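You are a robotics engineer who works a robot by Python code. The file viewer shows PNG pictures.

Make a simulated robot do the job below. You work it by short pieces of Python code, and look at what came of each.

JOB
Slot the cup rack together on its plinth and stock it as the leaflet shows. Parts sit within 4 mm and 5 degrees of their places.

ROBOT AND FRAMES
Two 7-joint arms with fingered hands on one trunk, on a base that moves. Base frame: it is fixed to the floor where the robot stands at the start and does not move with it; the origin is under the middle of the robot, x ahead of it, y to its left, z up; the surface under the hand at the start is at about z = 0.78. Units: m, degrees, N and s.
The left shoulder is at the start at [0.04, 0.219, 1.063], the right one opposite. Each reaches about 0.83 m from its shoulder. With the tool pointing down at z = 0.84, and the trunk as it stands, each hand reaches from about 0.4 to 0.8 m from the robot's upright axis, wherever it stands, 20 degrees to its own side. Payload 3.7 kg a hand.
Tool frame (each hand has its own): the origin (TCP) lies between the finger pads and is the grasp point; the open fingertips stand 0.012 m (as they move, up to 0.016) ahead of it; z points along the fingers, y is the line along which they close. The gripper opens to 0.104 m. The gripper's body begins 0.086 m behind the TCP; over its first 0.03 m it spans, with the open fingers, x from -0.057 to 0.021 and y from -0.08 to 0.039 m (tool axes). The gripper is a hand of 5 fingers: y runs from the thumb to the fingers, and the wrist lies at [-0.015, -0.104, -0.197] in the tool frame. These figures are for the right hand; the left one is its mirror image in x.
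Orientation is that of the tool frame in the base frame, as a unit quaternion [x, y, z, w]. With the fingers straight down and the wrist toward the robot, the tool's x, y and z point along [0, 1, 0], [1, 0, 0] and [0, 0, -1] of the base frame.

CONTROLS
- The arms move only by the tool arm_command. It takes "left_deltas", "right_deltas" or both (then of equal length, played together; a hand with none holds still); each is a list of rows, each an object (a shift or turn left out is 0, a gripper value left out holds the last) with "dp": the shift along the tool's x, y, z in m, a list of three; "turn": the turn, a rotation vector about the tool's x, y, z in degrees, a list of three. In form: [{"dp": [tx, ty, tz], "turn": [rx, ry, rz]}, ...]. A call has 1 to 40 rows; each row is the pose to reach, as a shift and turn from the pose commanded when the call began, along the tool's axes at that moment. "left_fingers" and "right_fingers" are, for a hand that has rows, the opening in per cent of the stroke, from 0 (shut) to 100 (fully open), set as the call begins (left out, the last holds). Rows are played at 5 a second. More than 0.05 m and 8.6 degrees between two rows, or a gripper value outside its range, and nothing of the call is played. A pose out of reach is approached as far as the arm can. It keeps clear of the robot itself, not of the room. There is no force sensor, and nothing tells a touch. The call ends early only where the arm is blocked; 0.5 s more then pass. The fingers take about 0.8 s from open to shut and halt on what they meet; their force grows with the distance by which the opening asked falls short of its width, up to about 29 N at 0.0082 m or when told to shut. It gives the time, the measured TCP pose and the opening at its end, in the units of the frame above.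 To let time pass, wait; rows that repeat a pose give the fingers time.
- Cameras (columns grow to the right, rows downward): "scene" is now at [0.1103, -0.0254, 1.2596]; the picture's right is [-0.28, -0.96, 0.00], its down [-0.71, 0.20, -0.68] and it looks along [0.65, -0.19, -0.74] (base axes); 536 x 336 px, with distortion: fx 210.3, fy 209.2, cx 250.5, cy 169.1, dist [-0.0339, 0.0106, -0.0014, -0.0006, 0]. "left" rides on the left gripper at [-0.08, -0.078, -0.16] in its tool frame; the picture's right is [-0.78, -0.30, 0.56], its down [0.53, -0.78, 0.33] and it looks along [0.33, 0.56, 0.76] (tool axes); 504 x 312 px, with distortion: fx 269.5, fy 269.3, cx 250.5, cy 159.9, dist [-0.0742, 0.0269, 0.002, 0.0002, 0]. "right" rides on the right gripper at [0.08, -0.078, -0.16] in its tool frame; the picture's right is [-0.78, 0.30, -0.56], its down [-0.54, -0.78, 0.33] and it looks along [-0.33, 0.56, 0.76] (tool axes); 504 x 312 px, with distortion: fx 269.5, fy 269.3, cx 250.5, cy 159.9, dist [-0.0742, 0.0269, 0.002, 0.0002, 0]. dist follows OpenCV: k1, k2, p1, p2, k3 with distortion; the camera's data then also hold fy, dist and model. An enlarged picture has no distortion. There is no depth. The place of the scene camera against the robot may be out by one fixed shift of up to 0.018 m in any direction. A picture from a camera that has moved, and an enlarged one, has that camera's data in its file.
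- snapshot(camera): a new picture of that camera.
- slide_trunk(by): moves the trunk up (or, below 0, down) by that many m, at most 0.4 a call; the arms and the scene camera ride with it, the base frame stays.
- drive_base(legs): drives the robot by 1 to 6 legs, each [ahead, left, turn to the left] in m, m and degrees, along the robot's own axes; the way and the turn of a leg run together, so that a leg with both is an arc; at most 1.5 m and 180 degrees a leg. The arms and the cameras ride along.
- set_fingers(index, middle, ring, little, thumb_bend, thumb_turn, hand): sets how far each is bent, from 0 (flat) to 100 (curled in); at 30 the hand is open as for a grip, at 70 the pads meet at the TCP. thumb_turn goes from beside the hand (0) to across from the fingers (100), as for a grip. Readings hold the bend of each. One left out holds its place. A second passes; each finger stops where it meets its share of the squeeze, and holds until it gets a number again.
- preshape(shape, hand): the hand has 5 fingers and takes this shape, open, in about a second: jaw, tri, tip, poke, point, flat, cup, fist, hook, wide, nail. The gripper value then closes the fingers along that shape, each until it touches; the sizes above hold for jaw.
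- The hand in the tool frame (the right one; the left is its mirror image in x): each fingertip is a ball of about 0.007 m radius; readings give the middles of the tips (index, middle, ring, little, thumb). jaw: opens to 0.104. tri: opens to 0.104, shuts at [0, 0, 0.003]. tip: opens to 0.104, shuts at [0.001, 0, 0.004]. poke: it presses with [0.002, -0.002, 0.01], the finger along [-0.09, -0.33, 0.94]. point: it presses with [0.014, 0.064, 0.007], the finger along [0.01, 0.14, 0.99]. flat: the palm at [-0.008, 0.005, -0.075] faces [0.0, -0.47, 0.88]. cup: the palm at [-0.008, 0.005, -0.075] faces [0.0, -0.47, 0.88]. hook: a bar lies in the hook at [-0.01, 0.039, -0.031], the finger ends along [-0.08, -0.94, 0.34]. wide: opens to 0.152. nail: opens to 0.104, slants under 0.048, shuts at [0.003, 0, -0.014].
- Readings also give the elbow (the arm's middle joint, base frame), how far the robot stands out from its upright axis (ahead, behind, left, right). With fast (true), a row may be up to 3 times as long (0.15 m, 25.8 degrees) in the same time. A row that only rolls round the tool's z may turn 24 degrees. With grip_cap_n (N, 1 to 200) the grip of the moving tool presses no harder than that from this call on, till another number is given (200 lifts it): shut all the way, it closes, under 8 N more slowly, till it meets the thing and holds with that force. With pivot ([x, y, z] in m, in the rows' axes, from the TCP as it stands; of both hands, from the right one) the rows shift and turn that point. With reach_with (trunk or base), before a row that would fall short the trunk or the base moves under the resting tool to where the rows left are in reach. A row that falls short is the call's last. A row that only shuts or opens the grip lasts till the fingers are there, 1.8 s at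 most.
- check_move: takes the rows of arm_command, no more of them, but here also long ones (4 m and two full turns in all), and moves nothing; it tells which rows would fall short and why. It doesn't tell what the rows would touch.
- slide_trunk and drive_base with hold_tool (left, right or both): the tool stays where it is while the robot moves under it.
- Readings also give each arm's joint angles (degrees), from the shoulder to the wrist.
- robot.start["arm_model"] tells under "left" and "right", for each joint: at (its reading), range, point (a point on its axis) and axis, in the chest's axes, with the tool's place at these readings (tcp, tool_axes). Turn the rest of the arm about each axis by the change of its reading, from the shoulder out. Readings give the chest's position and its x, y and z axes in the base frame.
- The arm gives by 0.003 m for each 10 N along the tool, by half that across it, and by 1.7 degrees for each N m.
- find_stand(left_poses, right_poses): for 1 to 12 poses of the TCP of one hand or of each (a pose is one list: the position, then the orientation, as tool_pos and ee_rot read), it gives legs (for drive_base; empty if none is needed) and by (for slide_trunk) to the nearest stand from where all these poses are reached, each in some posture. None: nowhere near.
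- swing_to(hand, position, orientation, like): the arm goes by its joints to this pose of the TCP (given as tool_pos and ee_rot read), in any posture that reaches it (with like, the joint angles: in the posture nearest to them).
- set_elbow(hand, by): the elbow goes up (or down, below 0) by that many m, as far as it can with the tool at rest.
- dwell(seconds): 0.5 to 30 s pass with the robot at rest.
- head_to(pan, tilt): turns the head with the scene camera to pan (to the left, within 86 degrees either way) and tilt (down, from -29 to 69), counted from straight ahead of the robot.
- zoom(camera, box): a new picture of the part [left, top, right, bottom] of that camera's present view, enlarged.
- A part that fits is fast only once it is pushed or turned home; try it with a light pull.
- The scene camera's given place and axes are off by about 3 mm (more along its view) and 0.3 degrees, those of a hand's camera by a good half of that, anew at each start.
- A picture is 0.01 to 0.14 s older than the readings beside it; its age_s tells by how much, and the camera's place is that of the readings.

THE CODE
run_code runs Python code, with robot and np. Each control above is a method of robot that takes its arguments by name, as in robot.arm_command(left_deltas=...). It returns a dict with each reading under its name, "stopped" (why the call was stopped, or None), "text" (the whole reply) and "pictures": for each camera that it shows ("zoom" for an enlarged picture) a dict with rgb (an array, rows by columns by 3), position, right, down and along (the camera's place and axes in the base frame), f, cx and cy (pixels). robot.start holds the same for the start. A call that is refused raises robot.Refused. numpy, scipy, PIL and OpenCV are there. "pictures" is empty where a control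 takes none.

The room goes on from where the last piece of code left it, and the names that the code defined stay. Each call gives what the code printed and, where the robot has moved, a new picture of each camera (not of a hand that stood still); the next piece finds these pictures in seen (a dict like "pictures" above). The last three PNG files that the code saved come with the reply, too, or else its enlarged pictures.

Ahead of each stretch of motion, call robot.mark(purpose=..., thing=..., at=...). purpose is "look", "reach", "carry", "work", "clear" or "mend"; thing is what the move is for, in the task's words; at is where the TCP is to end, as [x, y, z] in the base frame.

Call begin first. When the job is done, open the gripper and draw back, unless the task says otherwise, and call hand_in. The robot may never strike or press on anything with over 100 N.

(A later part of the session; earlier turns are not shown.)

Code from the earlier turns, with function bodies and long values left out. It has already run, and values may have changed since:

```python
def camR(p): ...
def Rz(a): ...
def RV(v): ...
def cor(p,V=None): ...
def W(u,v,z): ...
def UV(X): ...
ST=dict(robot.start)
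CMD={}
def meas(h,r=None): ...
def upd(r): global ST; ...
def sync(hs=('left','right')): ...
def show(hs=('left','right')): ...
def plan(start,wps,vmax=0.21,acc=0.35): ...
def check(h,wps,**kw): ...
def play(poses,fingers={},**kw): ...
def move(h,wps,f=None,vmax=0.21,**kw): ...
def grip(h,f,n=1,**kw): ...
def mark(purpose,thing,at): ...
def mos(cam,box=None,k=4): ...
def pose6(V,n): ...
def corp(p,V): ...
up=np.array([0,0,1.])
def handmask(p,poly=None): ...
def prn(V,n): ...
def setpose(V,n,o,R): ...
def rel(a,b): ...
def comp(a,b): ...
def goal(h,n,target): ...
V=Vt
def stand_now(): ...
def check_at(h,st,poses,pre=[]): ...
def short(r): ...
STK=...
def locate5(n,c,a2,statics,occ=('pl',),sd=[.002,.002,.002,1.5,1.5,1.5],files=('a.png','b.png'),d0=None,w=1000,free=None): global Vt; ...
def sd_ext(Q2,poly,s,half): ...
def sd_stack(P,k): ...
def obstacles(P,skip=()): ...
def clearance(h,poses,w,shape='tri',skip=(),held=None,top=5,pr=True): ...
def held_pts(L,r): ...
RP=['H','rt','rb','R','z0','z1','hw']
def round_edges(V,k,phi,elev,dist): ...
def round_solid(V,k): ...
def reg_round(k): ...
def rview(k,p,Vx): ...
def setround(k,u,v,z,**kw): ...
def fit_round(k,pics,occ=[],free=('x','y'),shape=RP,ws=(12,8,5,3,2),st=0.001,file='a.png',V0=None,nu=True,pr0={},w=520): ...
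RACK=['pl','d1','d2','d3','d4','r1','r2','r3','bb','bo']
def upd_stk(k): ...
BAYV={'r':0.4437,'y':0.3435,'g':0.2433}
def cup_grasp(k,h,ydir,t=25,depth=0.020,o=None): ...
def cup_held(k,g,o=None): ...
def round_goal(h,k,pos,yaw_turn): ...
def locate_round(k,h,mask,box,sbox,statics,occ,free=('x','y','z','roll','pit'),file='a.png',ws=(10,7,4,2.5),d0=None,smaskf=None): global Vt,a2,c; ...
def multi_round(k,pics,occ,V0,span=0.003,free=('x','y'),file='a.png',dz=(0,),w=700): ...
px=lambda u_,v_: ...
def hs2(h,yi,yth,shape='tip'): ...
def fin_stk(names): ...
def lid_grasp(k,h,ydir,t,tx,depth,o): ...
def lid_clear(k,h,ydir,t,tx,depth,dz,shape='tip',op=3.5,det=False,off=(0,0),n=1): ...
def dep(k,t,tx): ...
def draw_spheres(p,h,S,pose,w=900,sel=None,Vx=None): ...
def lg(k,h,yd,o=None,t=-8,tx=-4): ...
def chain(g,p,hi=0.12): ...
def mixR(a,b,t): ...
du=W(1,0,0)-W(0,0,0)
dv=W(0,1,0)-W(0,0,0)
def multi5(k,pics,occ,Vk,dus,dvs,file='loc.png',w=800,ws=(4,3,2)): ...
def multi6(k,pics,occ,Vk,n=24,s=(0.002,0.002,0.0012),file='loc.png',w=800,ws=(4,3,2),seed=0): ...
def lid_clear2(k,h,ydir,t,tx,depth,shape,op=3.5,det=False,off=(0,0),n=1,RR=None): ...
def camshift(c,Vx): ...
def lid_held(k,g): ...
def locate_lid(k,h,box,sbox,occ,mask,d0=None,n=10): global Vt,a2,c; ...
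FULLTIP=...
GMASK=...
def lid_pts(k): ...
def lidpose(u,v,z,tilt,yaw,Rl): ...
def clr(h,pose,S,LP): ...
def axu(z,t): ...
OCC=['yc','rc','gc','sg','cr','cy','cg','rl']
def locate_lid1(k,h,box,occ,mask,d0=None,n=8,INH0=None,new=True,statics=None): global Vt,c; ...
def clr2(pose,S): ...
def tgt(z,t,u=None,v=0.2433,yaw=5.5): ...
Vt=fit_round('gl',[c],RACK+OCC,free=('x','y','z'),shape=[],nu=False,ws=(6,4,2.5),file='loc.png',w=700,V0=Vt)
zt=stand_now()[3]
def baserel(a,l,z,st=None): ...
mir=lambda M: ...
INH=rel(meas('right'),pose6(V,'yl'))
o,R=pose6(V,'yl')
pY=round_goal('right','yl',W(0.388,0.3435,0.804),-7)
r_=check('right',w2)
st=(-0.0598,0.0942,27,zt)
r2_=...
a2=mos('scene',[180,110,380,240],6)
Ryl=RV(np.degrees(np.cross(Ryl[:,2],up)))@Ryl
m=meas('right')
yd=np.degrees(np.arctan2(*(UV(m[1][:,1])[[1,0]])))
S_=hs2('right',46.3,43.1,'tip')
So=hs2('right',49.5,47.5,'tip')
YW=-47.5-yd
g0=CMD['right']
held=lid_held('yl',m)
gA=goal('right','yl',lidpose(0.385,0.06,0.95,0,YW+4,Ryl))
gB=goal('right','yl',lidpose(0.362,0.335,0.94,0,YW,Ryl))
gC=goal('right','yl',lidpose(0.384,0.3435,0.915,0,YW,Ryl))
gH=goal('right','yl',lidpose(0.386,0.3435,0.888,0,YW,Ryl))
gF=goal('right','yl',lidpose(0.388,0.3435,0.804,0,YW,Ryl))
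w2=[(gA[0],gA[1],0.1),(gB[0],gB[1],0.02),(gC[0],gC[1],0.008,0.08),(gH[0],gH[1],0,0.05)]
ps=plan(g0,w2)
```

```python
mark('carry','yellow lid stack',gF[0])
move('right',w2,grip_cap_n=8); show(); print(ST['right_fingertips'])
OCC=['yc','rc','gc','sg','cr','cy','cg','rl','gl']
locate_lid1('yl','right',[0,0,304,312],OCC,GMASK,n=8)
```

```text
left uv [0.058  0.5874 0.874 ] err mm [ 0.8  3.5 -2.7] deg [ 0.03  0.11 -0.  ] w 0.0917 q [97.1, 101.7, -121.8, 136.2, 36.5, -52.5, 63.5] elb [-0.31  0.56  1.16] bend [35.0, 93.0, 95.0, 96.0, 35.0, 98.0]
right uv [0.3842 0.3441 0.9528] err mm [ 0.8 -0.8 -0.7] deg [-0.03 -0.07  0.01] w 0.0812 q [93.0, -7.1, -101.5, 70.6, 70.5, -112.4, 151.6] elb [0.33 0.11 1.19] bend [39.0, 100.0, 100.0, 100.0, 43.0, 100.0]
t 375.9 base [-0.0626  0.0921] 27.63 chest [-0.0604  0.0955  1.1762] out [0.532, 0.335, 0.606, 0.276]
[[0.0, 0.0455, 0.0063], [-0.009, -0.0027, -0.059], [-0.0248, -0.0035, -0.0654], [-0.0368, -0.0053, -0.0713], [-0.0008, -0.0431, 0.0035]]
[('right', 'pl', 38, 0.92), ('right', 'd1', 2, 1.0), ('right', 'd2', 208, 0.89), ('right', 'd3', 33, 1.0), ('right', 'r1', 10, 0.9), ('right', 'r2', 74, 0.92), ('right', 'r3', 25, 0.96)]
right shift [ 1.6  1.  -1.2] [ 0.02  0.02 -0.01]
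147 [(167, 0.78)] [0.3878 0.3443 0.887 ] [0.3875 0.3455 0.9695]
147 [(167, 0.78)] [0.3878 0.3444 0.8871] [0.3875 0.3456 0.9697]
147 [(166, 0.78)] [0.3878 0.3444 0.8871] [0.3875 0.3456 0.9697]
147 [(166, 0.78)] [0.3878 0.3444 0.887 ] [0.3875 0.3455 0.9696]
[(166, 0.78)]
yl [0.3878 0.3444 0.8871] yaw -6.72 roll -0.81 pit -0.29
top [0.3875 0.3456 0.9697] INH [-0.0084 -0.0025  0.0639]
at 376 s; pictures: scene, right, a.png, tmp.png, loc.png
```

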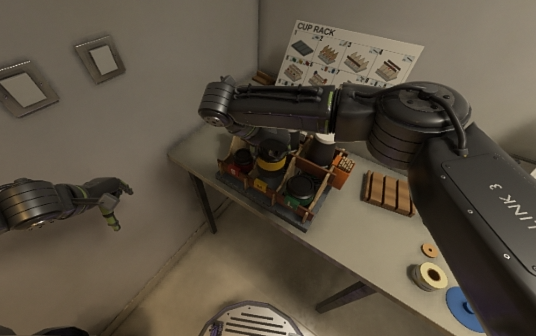

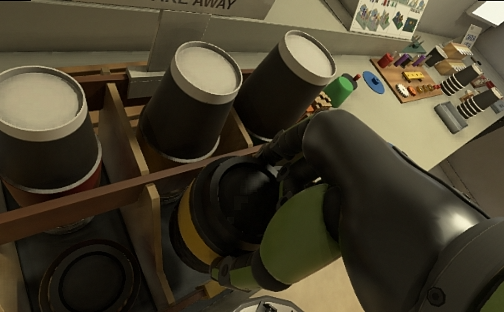

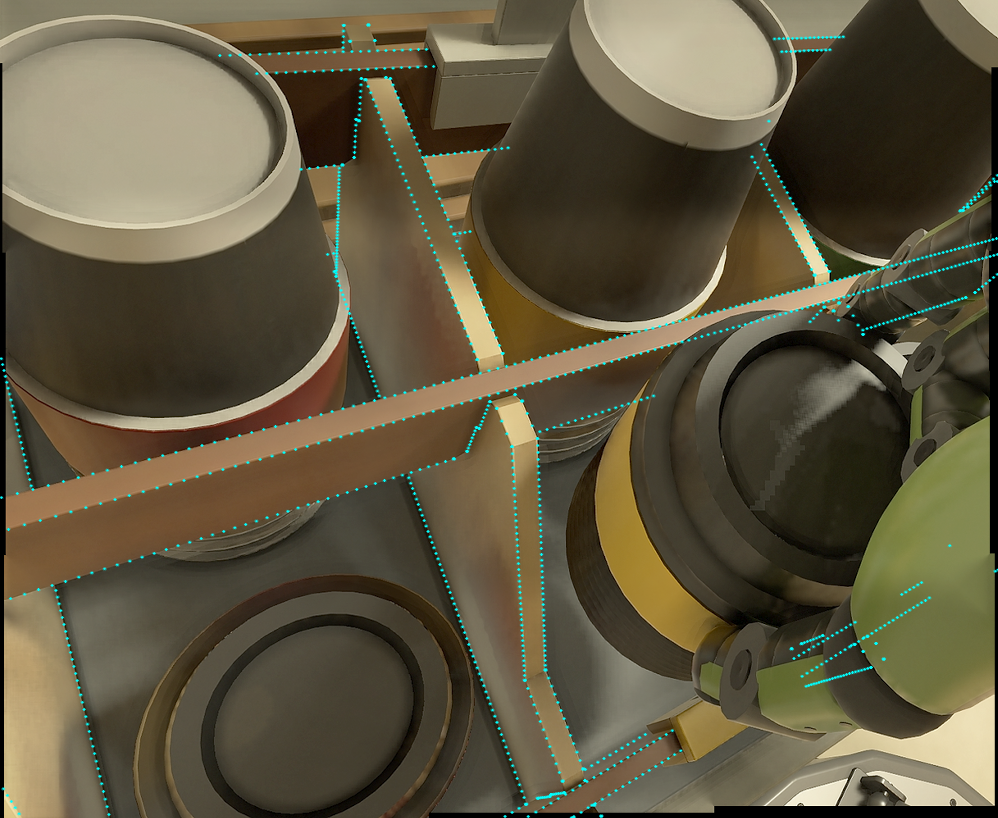

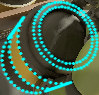

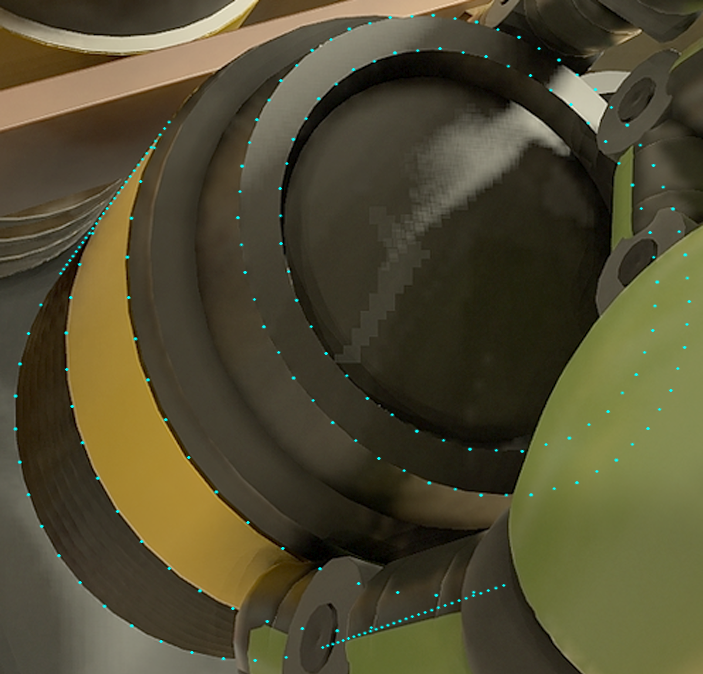

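```python
Ryl=pose6(V,'yl')[1]; Ryl=RV(np.degrees(np.cross(Ryl[:,2],up)))@Ryl
T_=[goal('right','yl',lidpose(u,0.3435,z,0,0,Ryl)) for u,z in ((0.3895,0.872),(0.3893,0.855),(0.3885,0.815),(0.3885,0.8053))]
w3=[(T_[0][0],T_[0][1],0.004,0.035),(T_[1][0],T_[1][1],0.004,0.035),(T_[2][0],T_[2][1],0.004,0.05),(T_[3][0],T_[3][1],0,0.025)]
assert short(check('right',w3))=='OK'
move('right',w3); show(); print(ST['right_fingertips'])
INHs=INH
c=handmask(mos('right',[0,0,304,312],4),GMASK); setpose(V,'yl',*comp(meas('right'),INH))
locate5(None,c,None,RACK,occ=tuple(OCC)+('yl',),files=('a.png',))
A=(cor(c)['position'],camR(cor(c))); B=(corp(c,Vt)['position'],camR(corp(c,Vt))); setpose(Vt,'yl',*comp(B,rel(A,pose6(V,'yl')))); prn(Vt,'yl')
Vt=fit_round('yl',[c],RACK+OCC,free=('x','y','z'),shape=[],nu=False,ws=(5,3,2),file='loc.png',w=700,V0=Vt)
```

```text
12 every row is in reach
right fingertips at the last pose, as now bent (base frame): [[0.497, 0.152, 0.867], [0.459, 0.192, 0.928], [0.443, 0.187, 0.932], [0.431, 0.184, 0.935], [0.462, 0.233, 0.866]]
left uv [0.0579 0.5874 0.8741] err mm [ 0.7  3.4 -2.6] deg [ 0.03  0.11 -0.16] w 0.0917 q [97.4, 101.9, -121.4, 136.4, 37.1, -52.9, 63.0] elb [-0.32  0.56  1.15] bend [35.0, 93.0, 95.0, 96.0, 35.0, 98.0]
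right uv [0.3864 0.3415 0.8715] err mm [ 2.1 -1.6 -0.2] deg [ 0.15 -0.19  0.09] w 0.0808 q [79.1, -6.3, -97.5, 68.3, 55.5, -111.6, 151.2] elb [0.32 0.11 1.11] bend [39.0, 100.0, 100.0, 100.0, 43.0, 100.0]
t 378.8 base [-0.0626  0.0921] 27.63 chest [-0.0603  0.0968  1.1733] out [0.532, 0.336, 0.606, 0.276]
[[0.0012, 0.0446, 0.0056], [-0.009, -0.0027, -0.059], [-0.0248, -0.0035, -0.0654], [-0.0368, -0.0053, -0.0713], [-0.0008, -0.0431, 0.0035]]
[('right', 'pl', 22, 0.86), ('right', 'd2', 221, 0.89), ('right', 'd3', 39, 0.95), ('right', 'r1', 8, 0.62), ('right', 'r2', 89, 0.9), ('right', 'r3', 15, 1.0)]
right shift [ 0.9  1.1 -0.3] [ 0.03 -0.07  0.01]
yl [0.3895 0.3432 0.8067] yaw -6.62 roll 0.24 pit -0.17
[(123, 0.77)]
yl [0.3883 0.343  0.8068] yaw -6.62 roll 0.24 pit -0.17
at 379 s; pictures: scene, right, a.png, loc.png
```

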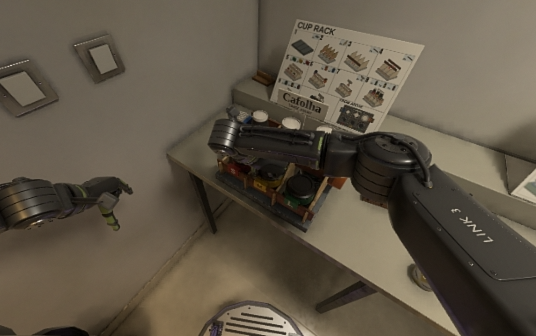

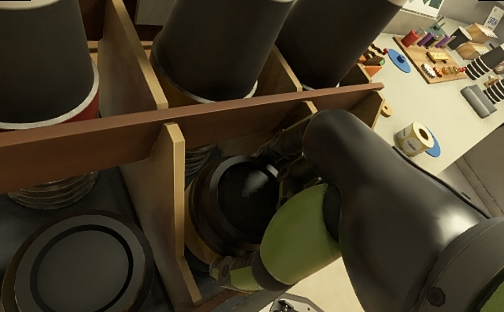

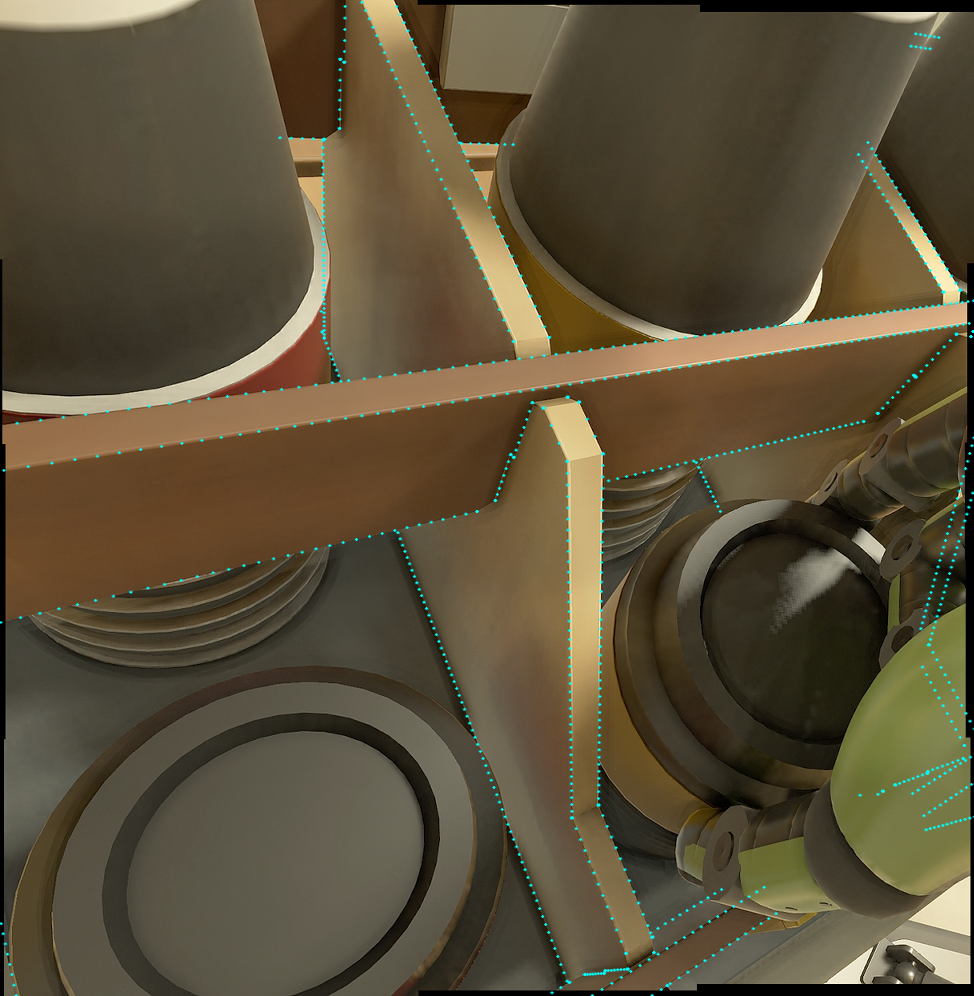

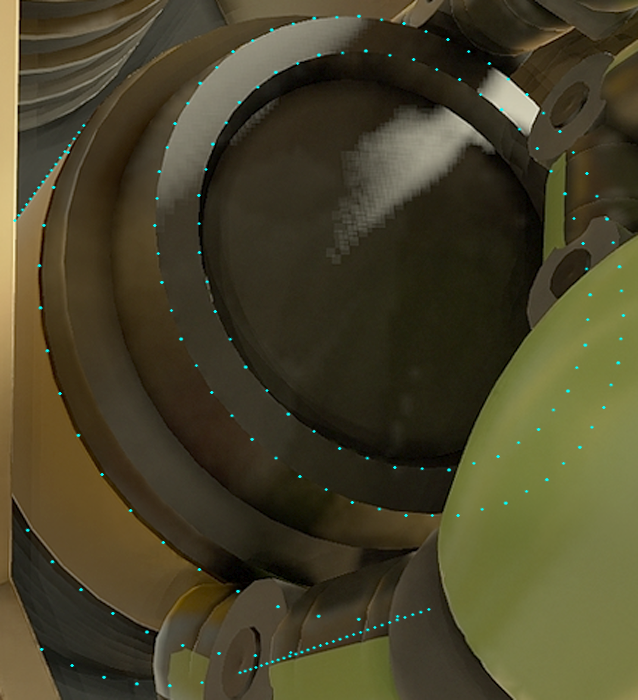

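```python
setpose(V,'yl',*pose6(Vt,'yl'))
g=CMD['right']; g=(g[0]-0.0027*up+0.0003*dv,g[1])
w4=[(g[0]+up*0.014,g[1],0.004,0.035),(g[0]+up*0.035-0.003*du+0.0015*dv,g[1],0.01,0.07),(g[0]+up*0.095-0.012*du+0.002*dv,g[1],0,0.12)]
assert short(check('right',[(g[0],g[1])]+w4))=='OK'
move('right',[(g[0],g[1],0,0.02)])
mark('clear','yellow lid stack',w4[-1][0])
grip('right',81); print(ST['right_gripper_width'],ST['right_fingertips'])
T5=ST['right_fingertips']; assert T5[0][1]-T5[4][1]>0.0935
move('right',w4); show()
c=handmask(mos('right',[0,0,304,312],4),FULLTIP)
o,R=pose6(V,'yl'); setpose(V,'yl',W(0.3883,0.3433,0.8038),RV(np.degrees(np.cross(R[:,2],up)))@R)
locate5(None,c,None,RACK,occ=tuple(OCC)+('yl',),files=('a.png',))
Vt=fit_round('yl',[c],RACK+OCC,free=('x','y','z'),shape=[],nu=False,ws=(6,4,2.5),file='loc.png',w=700,V0=Vt)
```

```text
8 every row is in reach
right fingertips at the last pose, as now bent (base frame): [[0.487, 0.158, 0.96], [0.449, 0.198, 1.02], [0.433, 0.193, 1.024], [0.42, 0.19, 1.027], [0.452, 0.239, 0.958]]
0.0831 [[0.0013, 0.0464, 0.006], [-0.009, -0.0027, -0.059], [-0.0248, -0.0035, -0.0654], [-0.0368, -0.0053, -0.0713], [-0.0001, -0.0452, 0.0033]]
Traceback (most recent call last):
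  File "code254", line 8, in <module>
    T5=ST['right_fingertips']; assert T5[0][1]-T5[4][1]>0.0935
                                      ^^^^^^^^^^^^^^^^^^^^^^^^
AssertionError
at 380 s; pictures: scene
```

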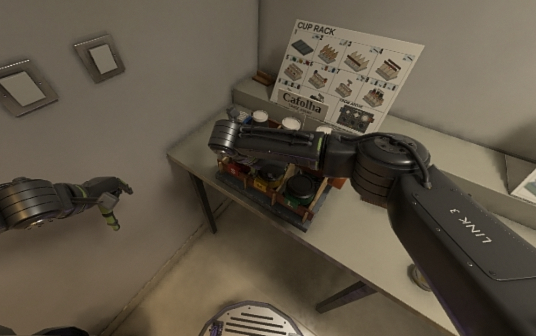

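```python
r_=robot.snapshot(camera='right'); print({k:r_[k] for k in r_ if k in('t','right_gripper_width','right_fingertips','right_bend')}, list(r_.keys()))
z=robot.zoom(camera='right',box=[160,130,320,300])
```

```text
{} ['stopped', 'text', 'taken', 'pictures']
at 380 s; pictures: 2609_zoom.png
```

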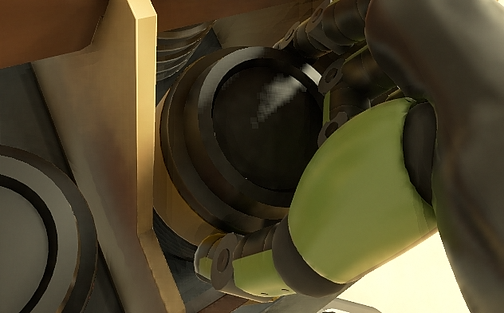

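```python
g=CMD['right']
play({'right':[g]+plan(g,w4)},{'right':84.5}); show(); print(ST['right_fingertips'])
c=handmask(mos('right',[0,0,304,312],4),FULLTIP)
o,R=pose6(V,'yl'); setpose(V,'yl',W(0.3883,0.3433,0.8038),RV(np.degrees(np.cross(R[:,2],up)))@R)
locate5(None,c,None,RACK,occ=tuple(OCC)+('yl',),files=('a.png',))
Vt=fit_round('yl',[c],RACK+OCC,free=('x','y','z'),shape=[],nu=False,ws=(6,4,2.5),file='loc.png',w=700,V0=Vt)
```

```text
left uv [0.0581 0.5872 0.8743] err mm [ 0.8  3.3 -2.4] deg [ 0.14  0.08 -0.16] w 0.0917 q [99.5, 102.1, -123.3, 136.4, 37.2, -53.2, 62.5] elb [-0.32  0.56  1.16] bend [35.0, 93.0, 95.0, 96.0, 35.0, 98.0]
right uv [0.3731 0.3456 0.964 ] err mm [0.7 0.3 0. ] deg [-0.02  0.12 -0.05] w 0.0915 q [92.8, -6.6, -98.0, 72.8, 69.6, -115.3, 152.7] elb [0.33 0.12 1.19] bend [37.0, 93.0, 95.0, 96.0, 37.0, 98.0]
t 382.7 base [-0.0626  0.0921] 27.63 chest [-0.0604  0.0967  1.1737] out [0.524, 0.336, 0.606, 0.276]
[[0.0004, 0.0457, 0.006], [-0.0092, -0.0048, -0.0468], [-0.0253, -0.0061, -0.0549], [-0.0371, -0.0088, -0.0606], [0.0002, -0.0524, 0.0027]]
[('right', 'pl', 43, 0.95), ('right', 'd1', 17, 0.82), ('right', 'd2', 214, 0.89), ('right', 'd3', 115, 0.95), ('right', 'd4', 4, 1.0), ('right', 'r1', 31, 0.77), ('right', 'r2', 87, 0.94), ('right', 'r3', 30, 0.97), ('right', 'bo', 14, 0.64)]
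right shift [ 1.   1.3 -0.1] [-0.03 -0.02 -0.01]
[(172, 0.92)]
yl [0.3881 0.3429 0.8041] yaw -6.62 roll 0.0 pit -0.0
at 383 s; pictures: scene, right, a.png, loc.png
```

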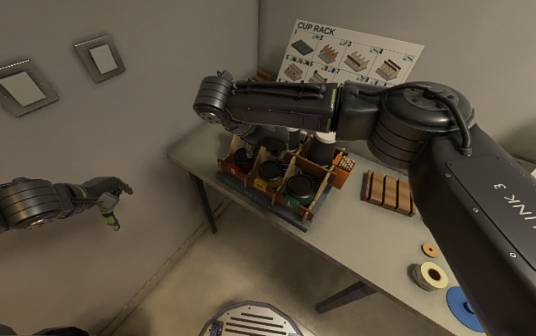

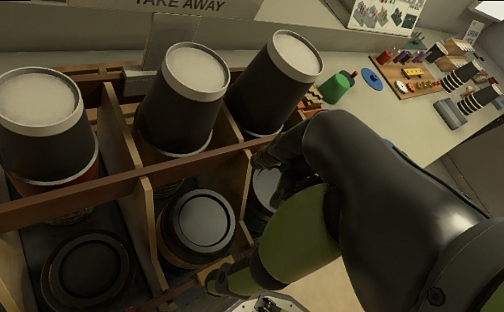

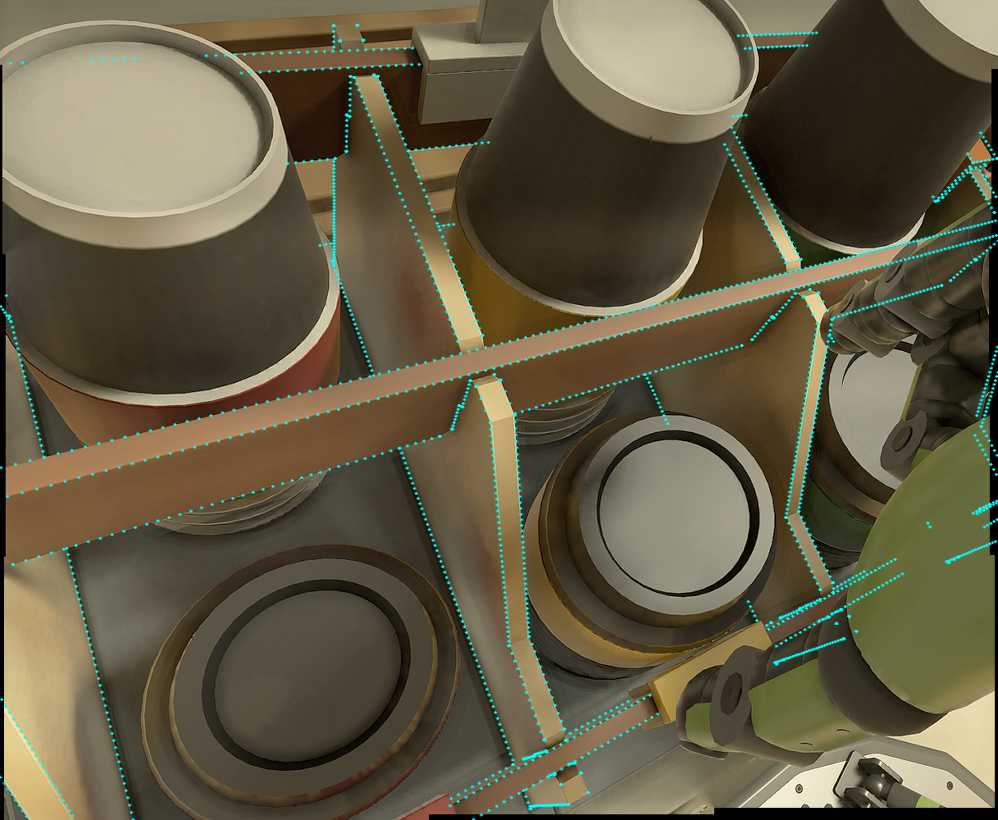

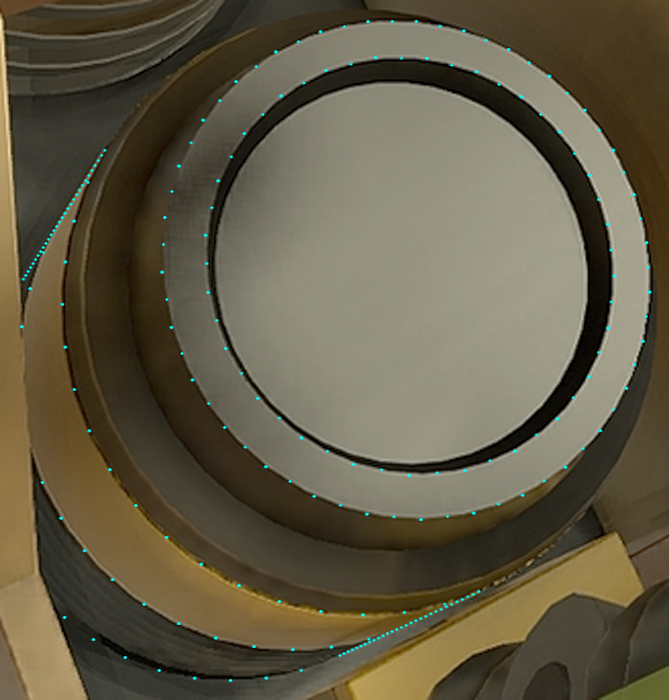

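```python
setpose(V,'yl',*pose6(Vt,'yl')); upd_stk('yl'); STKsave=dict(STK); cF=c; VtF=dict(Vt)
for k in ('rl','rc','yc'):
    occ=[x for x in RACK+OCC+['yl'] if x!=k]
    r=multi_round(k,[cF],occ,VtF,span=0.002,free=('x','y','z'),file=k+'.png',w=500)
```

```text
[(145, 0.96)]
rl [0.3869 0.4431 0.8038] yaw 11.7 roll -0.0 pit -0.0
[(181, 0.71)]
rc [0.4793 0.4452 0.8049] yaw 0.0 roll 0.0 pit 0.0
[(146, 0.72)]
yc [0.4796 0.3443 0.8057] yaw 0.0 roll 0.0 pit 0.0
at 383 s; pictures: rl.png, rc.png, yc.png
```

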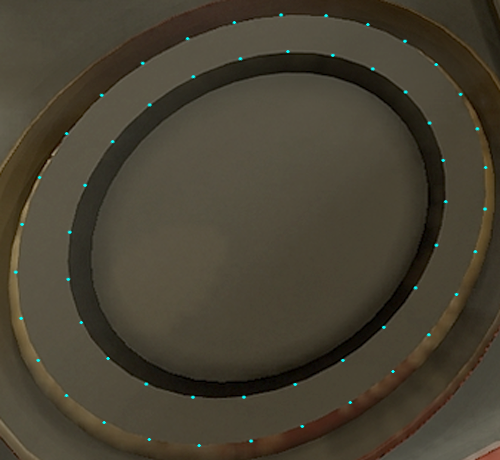

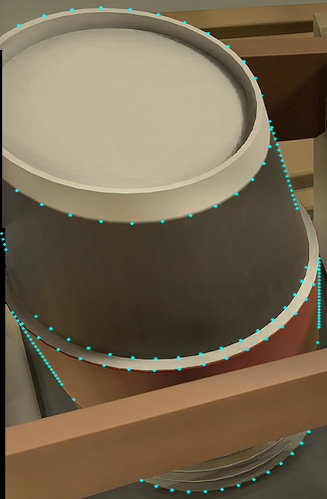

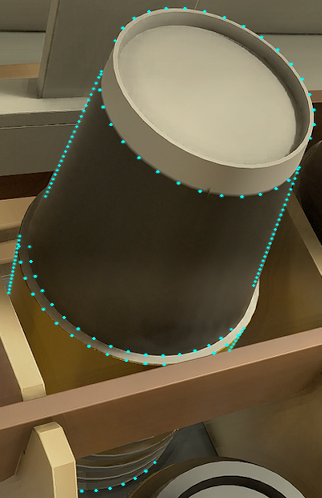

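```python
print(BAYV,[np.round(UV(pose6(V,k)[0]),4) for k in ('d1','d2','d3','d4','pl')])
locate5(None,cF,a2,RACK,occ=tuple(OCC),files=('b.png','a.png'),d0=(1,1.3,-0.1))
VtF=dict(Vt)
for k in ('rc','yc','gc'):
    occ=[x for x in RACK+OCC if x!=k]
    r=multi_round(k,[cF,a2],occ,VtF,span=0.002,free=('x','y','z'),file='tmp.png',w=100)
    r=fit_round(k,[cF,a2],occ,free=('x','y'),shape=['H','rt','z0','z1'],nu=False,ws=(4,3,2),file=k+'.png',w=700,V0=dict(r,**{k+'z':0.8038}))
    print({a:(round(V[k+'_'+a],4),round(r[k+'_'+a],4)) for a in RP})
```

```text
Traceback (most recent call last):
  File "code258", line 1, in <module>
    print(BAYV,[np.round(UV(pose6(V,k)[0]),4) for k in ('d1','d2','d3','d4','pl')])
                            ~~~~~^^^^^
  File "code20", line 26, in pose6
    def pose6(V,n): return np.array([V[n+'x'],V[n+'y'],V[n+'z']]),Rz(V[n+'yaw'])@RV([V[n+'roll'],V[n+'pit'],0])
                                     ~^^^^^^^
KeyError: 'plx'
at 383 s; pictures: none, as the robot has not moved
```

```python
print(BAYV,[np.round(UV(pose6(V,k)[0]),4) for k in ('d1','d2','d3','d4')])
locate5(None,cF,a2,RACK,occ=tuple(OCC),files=('b.png','a.png'),d0=(1,1.3,-0.1))
VtF=dict(Vt)
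for k in ('rc','yc','gc'):
    occ=[x for x in RACK+OCC if x!=k]
    r=multi_round(k,[cF,a2],occ,VtF,span=0.002,free=('x','y','z'),file='tmp.png',w=100)
    r=fit_round(k,[cF,a2],occ,free=('x','y'),shape=['H','rt','z0','z1'],nu=False,ws=(4,3,2),file=k+'.png',w=700,V0=dict(r,**{k+'z':0.8038}))
    print({a:(round(float(V[k+'_'+a]),4),round(float(r[k+'_'+a]),4)) for a in RP})
```

```text
{'r': 0.4437, 'y': 0.3435, 'g': 0.2433} [array([0.4347, 0.494 , 0.7885]), array([0.4348, 0.3937, 0.7885]), array([0.4349, 0.2935, 0.7885]), array([0.435 , 0.1933, 0.7885])]
[('right', 'pl', 45, 0.96), ('right', 'd1', 17, 0.88), ('right', 'd2', 213, 0.91), ('right', 'd3', 115, 0.95), ('right', 'd4', 3, 1.0), ('right', 'r1', 28, 0.79), ('right', 'r2', 87, 0.93), ('right', 'r3', 30, 0.9), ('right', 'bo', 14, 0.64), ('scene', 'pl', 113, 0.69), ('scene', 'd1', 74, 0.97), ('scene', 'd2', 87, 0.87), ('scene', 'd3', 98, 0.97), ('scene', 'd4', 86, 0.77), ('scene', 'r1', 108, 0.96), ('scene', 'r2', 134, 0.87), ('scene', 'r3', 36, 0.94), ('scene', 'bb', 37, 0.49), ('scene', 'bo', 50, 0.72)]
right shift [ 1.   1.2 -0. ] [-0.03 -0.04 -0.01]
scene shift [-1.2 -1.1  0.1] [-0.05  0.01  0.02]
[(183, 0.72), (45, 0.67)]
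rc [0.4795 0.4451 0.8049] yaw 0.0 roll 0.0 pit 0.0
[(170, 0.71), (45, 0.62)]
rc [0.4799 0.4452 0.8038] yaw 0.0 roll 0.0 pit 0.0
{'H': np.float64(0.1699), 'rt': np.float64(0.0216), 'rb': np.float64(0.0294), 'R': np.float64(0.0322), 'z0': np.float64(0.0608), 'z1': np.float64(0.1103), 'hw': np.float64(0.0087)}
{'H': (0.1701, 0.1699), 'rt': (0.0219, 0.0216), 'rb': (0.0294, 0.0294), 'R': (0.0322, 0.0322), 'z0': (0.0619, 0.0608), 'z1': (0.1104, 0.1103), 'hw': (0.0087, 0.0087)}
[(137, 0.5), (71, 0.61)]
yc [0.4802 0.3436 0.8043] yaw 0.0 roll 0.0 pit 0.0
[(132, 0.67), (76, 0.59)]
yc [0.4806 0.3436 0.8038] yaw 0.0 roll 0.0 pit 0.0
{'H': np.float64(0.1864), 'rt': np.float64(0.0247), 'rb': np.float64(0.0338), 'R': 0.0366, 'z0': np.float64(0.0606), 'z1': np.float64(0.1103), 'hw': np.float64(0.009)}
{'H': (0.186, 0.1864), 'rt': (0.0249, 0.0247), 'rb': (0.0338, 0.0338), 'R': (0.0366, 0.0366), 'z0': (0.0619, 0.0606), 'z1': (0.1104, 0.1103), 'hw': (0.009, 0.009)}
[(86, 0.65), (80, 0.66)]
gc [0.4828 0.2421 0.8051] yaw 60.35 roll -0.08 pit -0.01
[(88, 0.77), (82, 0.89)]
gc [0.4829 0.2419 0.8038] yaw 60.35 roll -0.08 pit -0.01
{'H': np.float64(0.2007), 'rt': np.float64(0.0284), 'rb': np.float64(0.0379), 'R': np.float64(0.0402), 'z0': np.float64(0.0609), 'z1': np.float64(0.1112), 'hw': np.float64(0.0103)}
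{'H': (0.1993, 0.2007), 'rt': (0.0281, 0.0284), 'rb': (0.0379, 0.0379), 'R': (0.0402, 0.0402), 'z0': (0.0619, 0.0609), 'z1': (0.1104, 0.1112), 'hw': (0.0103, 0.0103)}
at 383 s; pictures: yc.png, tmp.png, gc.png
```

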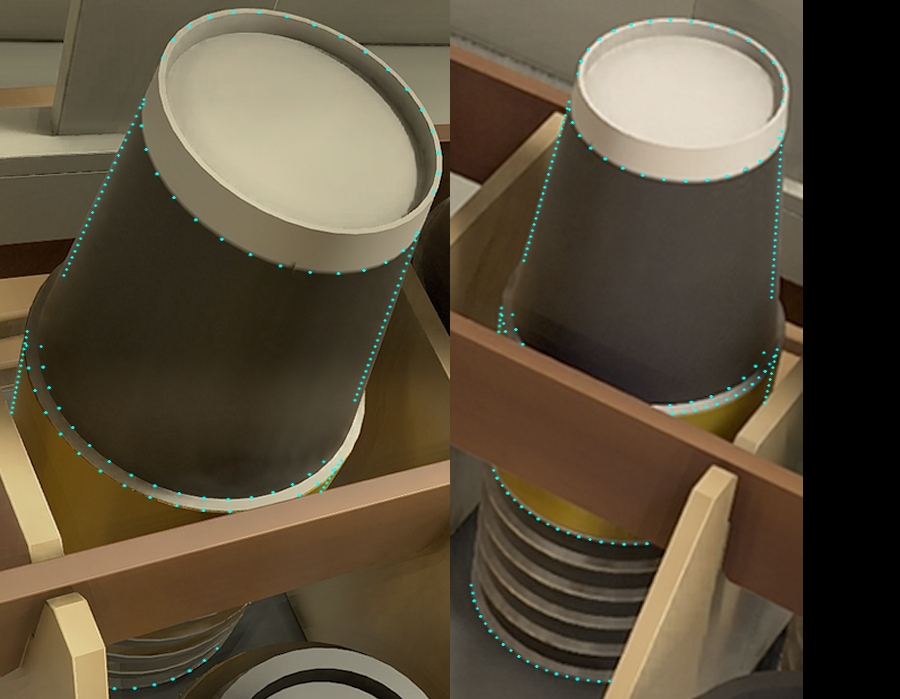

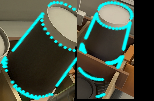

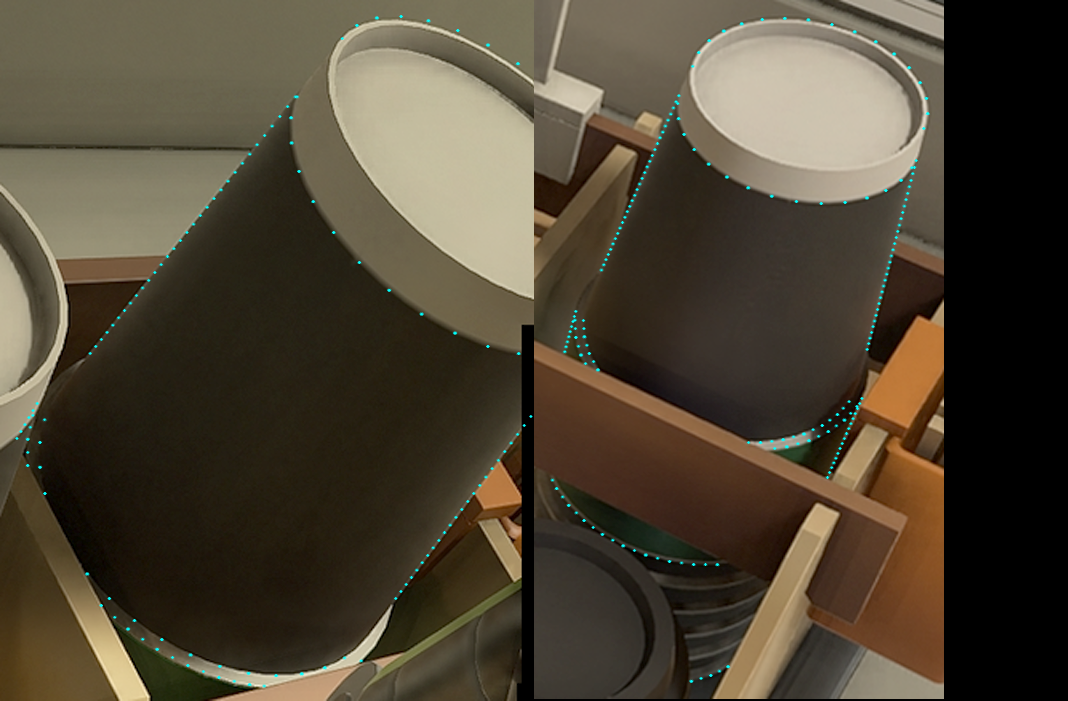

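```python
g0=CMD['right']
w5=[(W(0.352,0.30,0.99),g0[1],0.03),(W(0.40,-0.04,1.02),Rz(10)@g0[1])]
ps=plan(g0,w5); cl=clearance('right',[g0]+ps,0.1017,'tip',top=4); r_=check('right',w5)
assert short(r_)=='OK' and cl[0][0]>10
mark('clear','yellow lid stack',w5[-1][0])
move('right',w5,f=100,grip_cap_n=200); show()
a2=mos('scene',[200,80,370,235],6)
locate5(None,None,a2,RACK+['cr','cy','cg','sg'],occ=('rc','yc','gc','rl','yl','gl'),files=('a.png',),w=1300)
```

```text
[(26.7, 'd3', 'row 0.0', (1, 58, 4)), (30.7, 'r2', 'row 0.0', (1, 58, 4)), (42.1, 'yc', 'row 0.0', (4, 65, -13)), (43.7, 'gc', 'row 2.3', (4, 65, -13))]
13 right hand would fall short: row 12, 13 (row 12: joint 4 at its end (1 is at the shoulder); short by 0.01 m and 1.0 degrees; the last pose is in reach with the trunk moved by -0.05 m; with reach_with the robot looks for a place from which the rows are in reach)
right fingertips at the last pose, as now bent (base frame): [[0.39, -0.211, 1.016], [0.347, -0.176, 1.064], [0.331, -0.182, 1.069], [0.319, -0.187, 1.073], [0.336, -0.129, 1.013]]
Traceback (most recent call last):
  File "code260", line 4, in <module>
    assert short(r_)=='OK' and cl[0][0]>10
           ^^^^^^^^^^^^^^^^^^^^^^^^^^^^^^^
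AssertionError
at 383 s; pictures: scene
```

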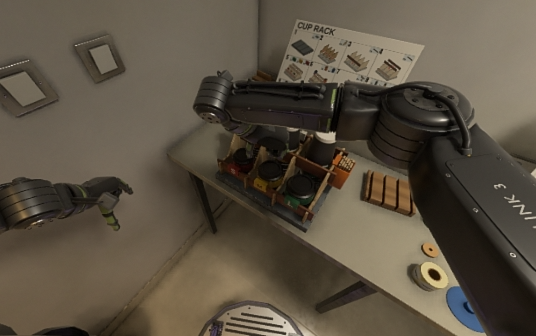

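```python
g0=CMD['right']
w5=[(W(0.358,0.30,0.985),g0[1],0.03),(W(0.385,0.10,1.0),Rz(4)@g0[1],0.08),(W(0.47,-0.10,1.0),Rz(10)@g0[1])]
ps=plan(g0,w5); cl=clearance('right',[g0]+ps,0.1017,'tip',top=4); r_=check('right',w5)
assert short(r_)=='OK' and cl[0][0]>10
mark('clear','yellow lid stack',w5[-1][0])
move('right',w5,f=100,grip_cap_n=200); show()
a2=mos('scene',[200,80,370,235],6)
locate5(None,None,a2,RACK+['cr','cy','cg','sg'],occ=('rc','yc','gc','rl','yl','gl'),files=('a.png',),w=1300)
```

```text
[(26.7, 'd3', 'row 0.0', (1, 58, 4)), (30.7, 'r2', 'row 0.0', (1, 58, 4)), (38.3, 'gc', 'row 3.3', (4, 65, -13)), (42.1, 'yc', 'row 0.0', (4, 65, -13))]
15 every row is in reach
right fingertips at the last pose, as now bent (base frame): [[0.435, -0.291, 0.996], [0.392, -0.256, 1.044], [0.376, -0.262, 1.049], [0.364, -0.267, 1.053], [0.382, -0.209, 0.993]]
left uv [0.0571 0.585  0.8746] err mm [-0.1  1.  -2.1] deg [ 0.14  0.08 -0.07] w 0.0917 q [97.8, 102.2, -121.2, 136.3, 38.0, -53.0, 62.1] elb [-0.32  0.56  1.15] bend [35.0, 93.0, 95.0, 96.0, 35.0, 98.0]
right uv [ 0.4698 -0.1012  0.9983] err mm [-0.2 -1.2 -1.7] deg [-0.15  0.11 -0.21] w 0.0965 q [126.4, 85.6, -124.2, 134.0, 53.2, -98.1, 113.0] elb [ 0.26 -0.34  1.18] bend [31.0, 93.0, 95.0, 96.0, 34.0, 97.0]
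t 386.7 base [-0.0626  0.0921] 27.63 chest [-0.0594  0.093   1.172 ] out [0.414, 0.339, 0.603, 0.602]
[('scene', 'pl', 98, 0.63), ('scene', 'd1', 74, 0.99), ('scene', 'd2', 87, 0.95), ('scene', 'd3', 98, 0.93), ('scene', 'd4', 87, 0.72), ('scene', 'r1', 107, 0.97), ('scene', 'r2', 133, 0.89), ('scene', 'r3', 36, 1.0), ('scene', 'bb', 37, 0.54), ('scene', 'bo', 50, 0.72), ('scene', 'cr', 32, 0.66), ('scene', 'cy', 35, 0.94), ('scene', 'cg', 38, 0.87), ('scene', 'sg', 167, 0.88)]
scene shift [-1.  -1.   0.3] [-0.02  0.04 -0.02]
at 387 s; pictures: scene, right, a.png
```

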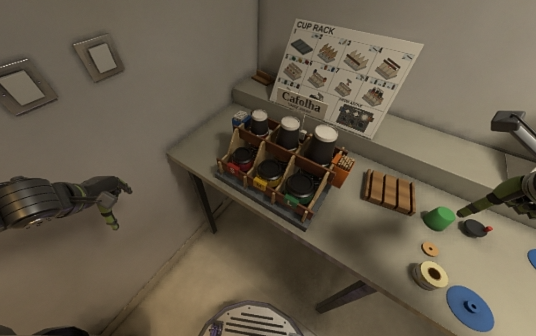

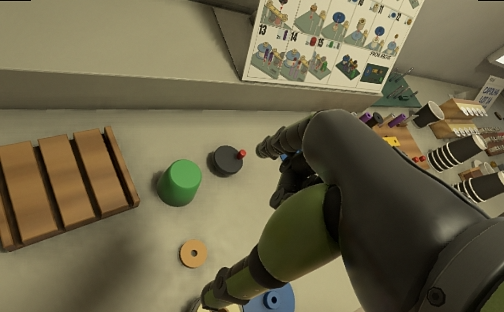

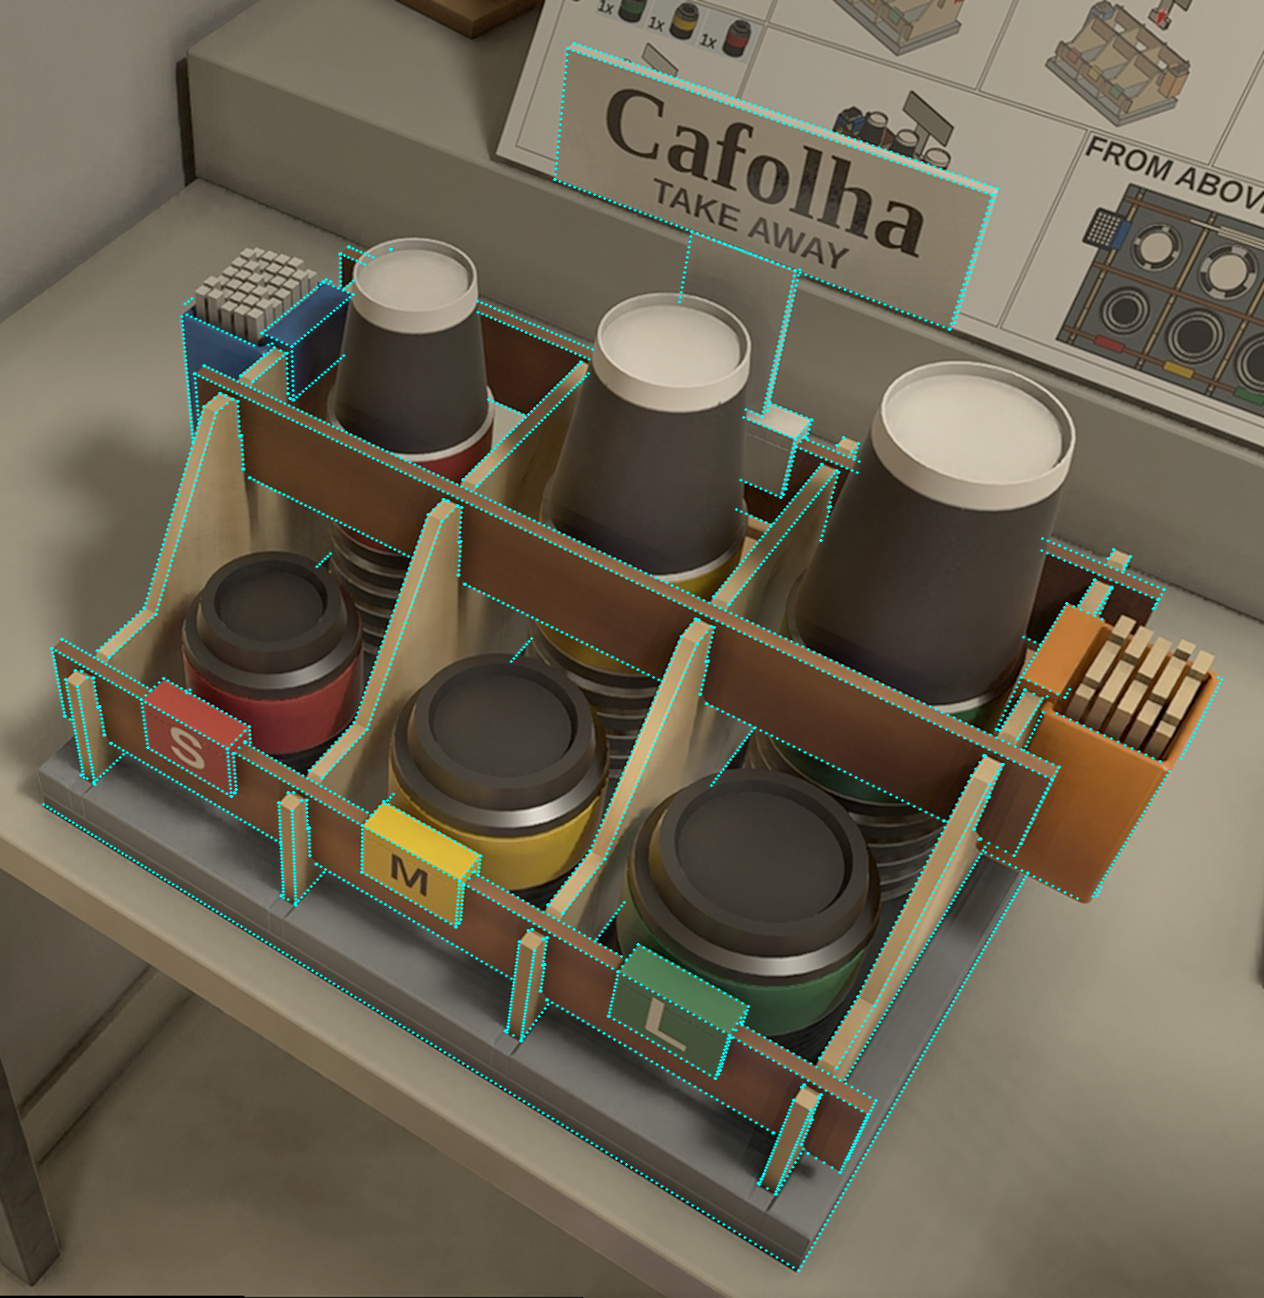

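```python
VtF=dict(Vt)
for k in ('rl','yl','gl'):
    r=fit_round(k,[a2],[x for x in RACK+OCC+['yl'] if x!=k],free=('x','y'),shape=[],nu=False,ws=(4,3,2),file='tmp.png',w=100,V0=VtF)
from PIL import Image
lf=mos('scene',[270,15,430,142],6); Image.fromarray(np.asarray(lf['rgb']).astype(np.uint8)).save('leaf.png')
z=robot.zoom(camera='scene',box=[325,95,385,140]); Image.fromarray(z['pictures']['zoom']['rgb']).save('top.png')
```

```text
[(83, 0.89)]
rl [0.3868 0.4429 0.8036] yaw 11.7 roll -0.0 pit -0.0
[(79, 0.89)]
yl [0.3878 0.3423 0.8041] yaw -6.62 roll 0.0 pit -0.0
[(82, 0.76)]
gl [0.39   0.2431 0.8042] yaw 5.5 roll 0.0 pit 0.0
at 390 s; pictures: tmp.png, leaf.png, top.png
```

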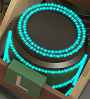

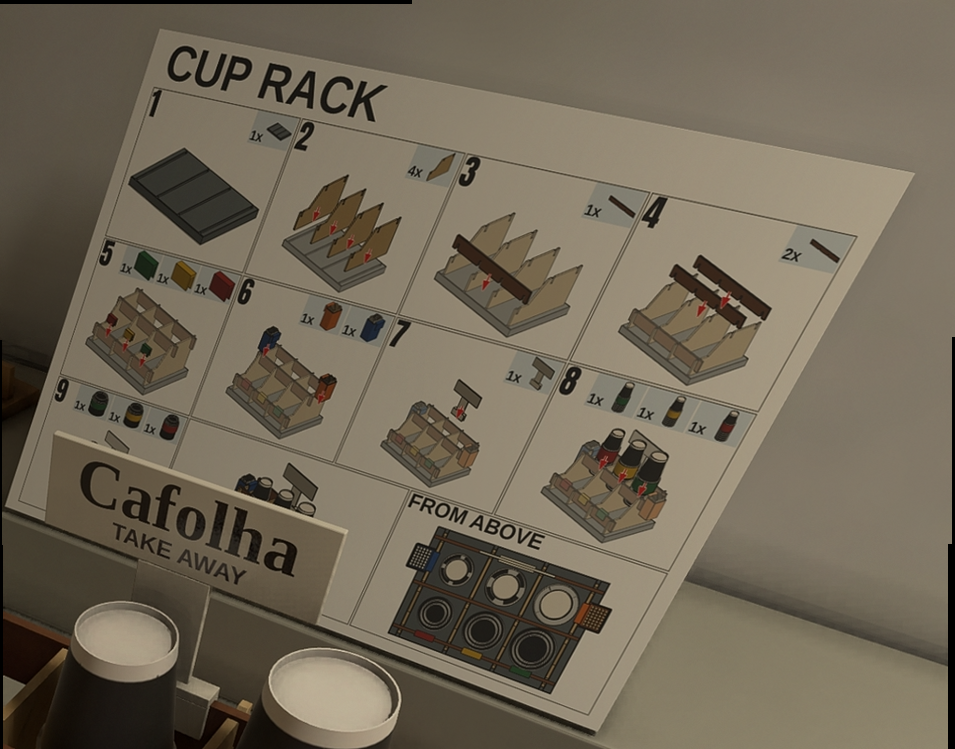

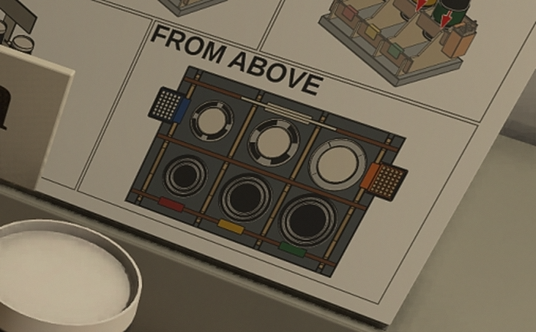

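Request:
hand_in()

```text
Handed in.
```

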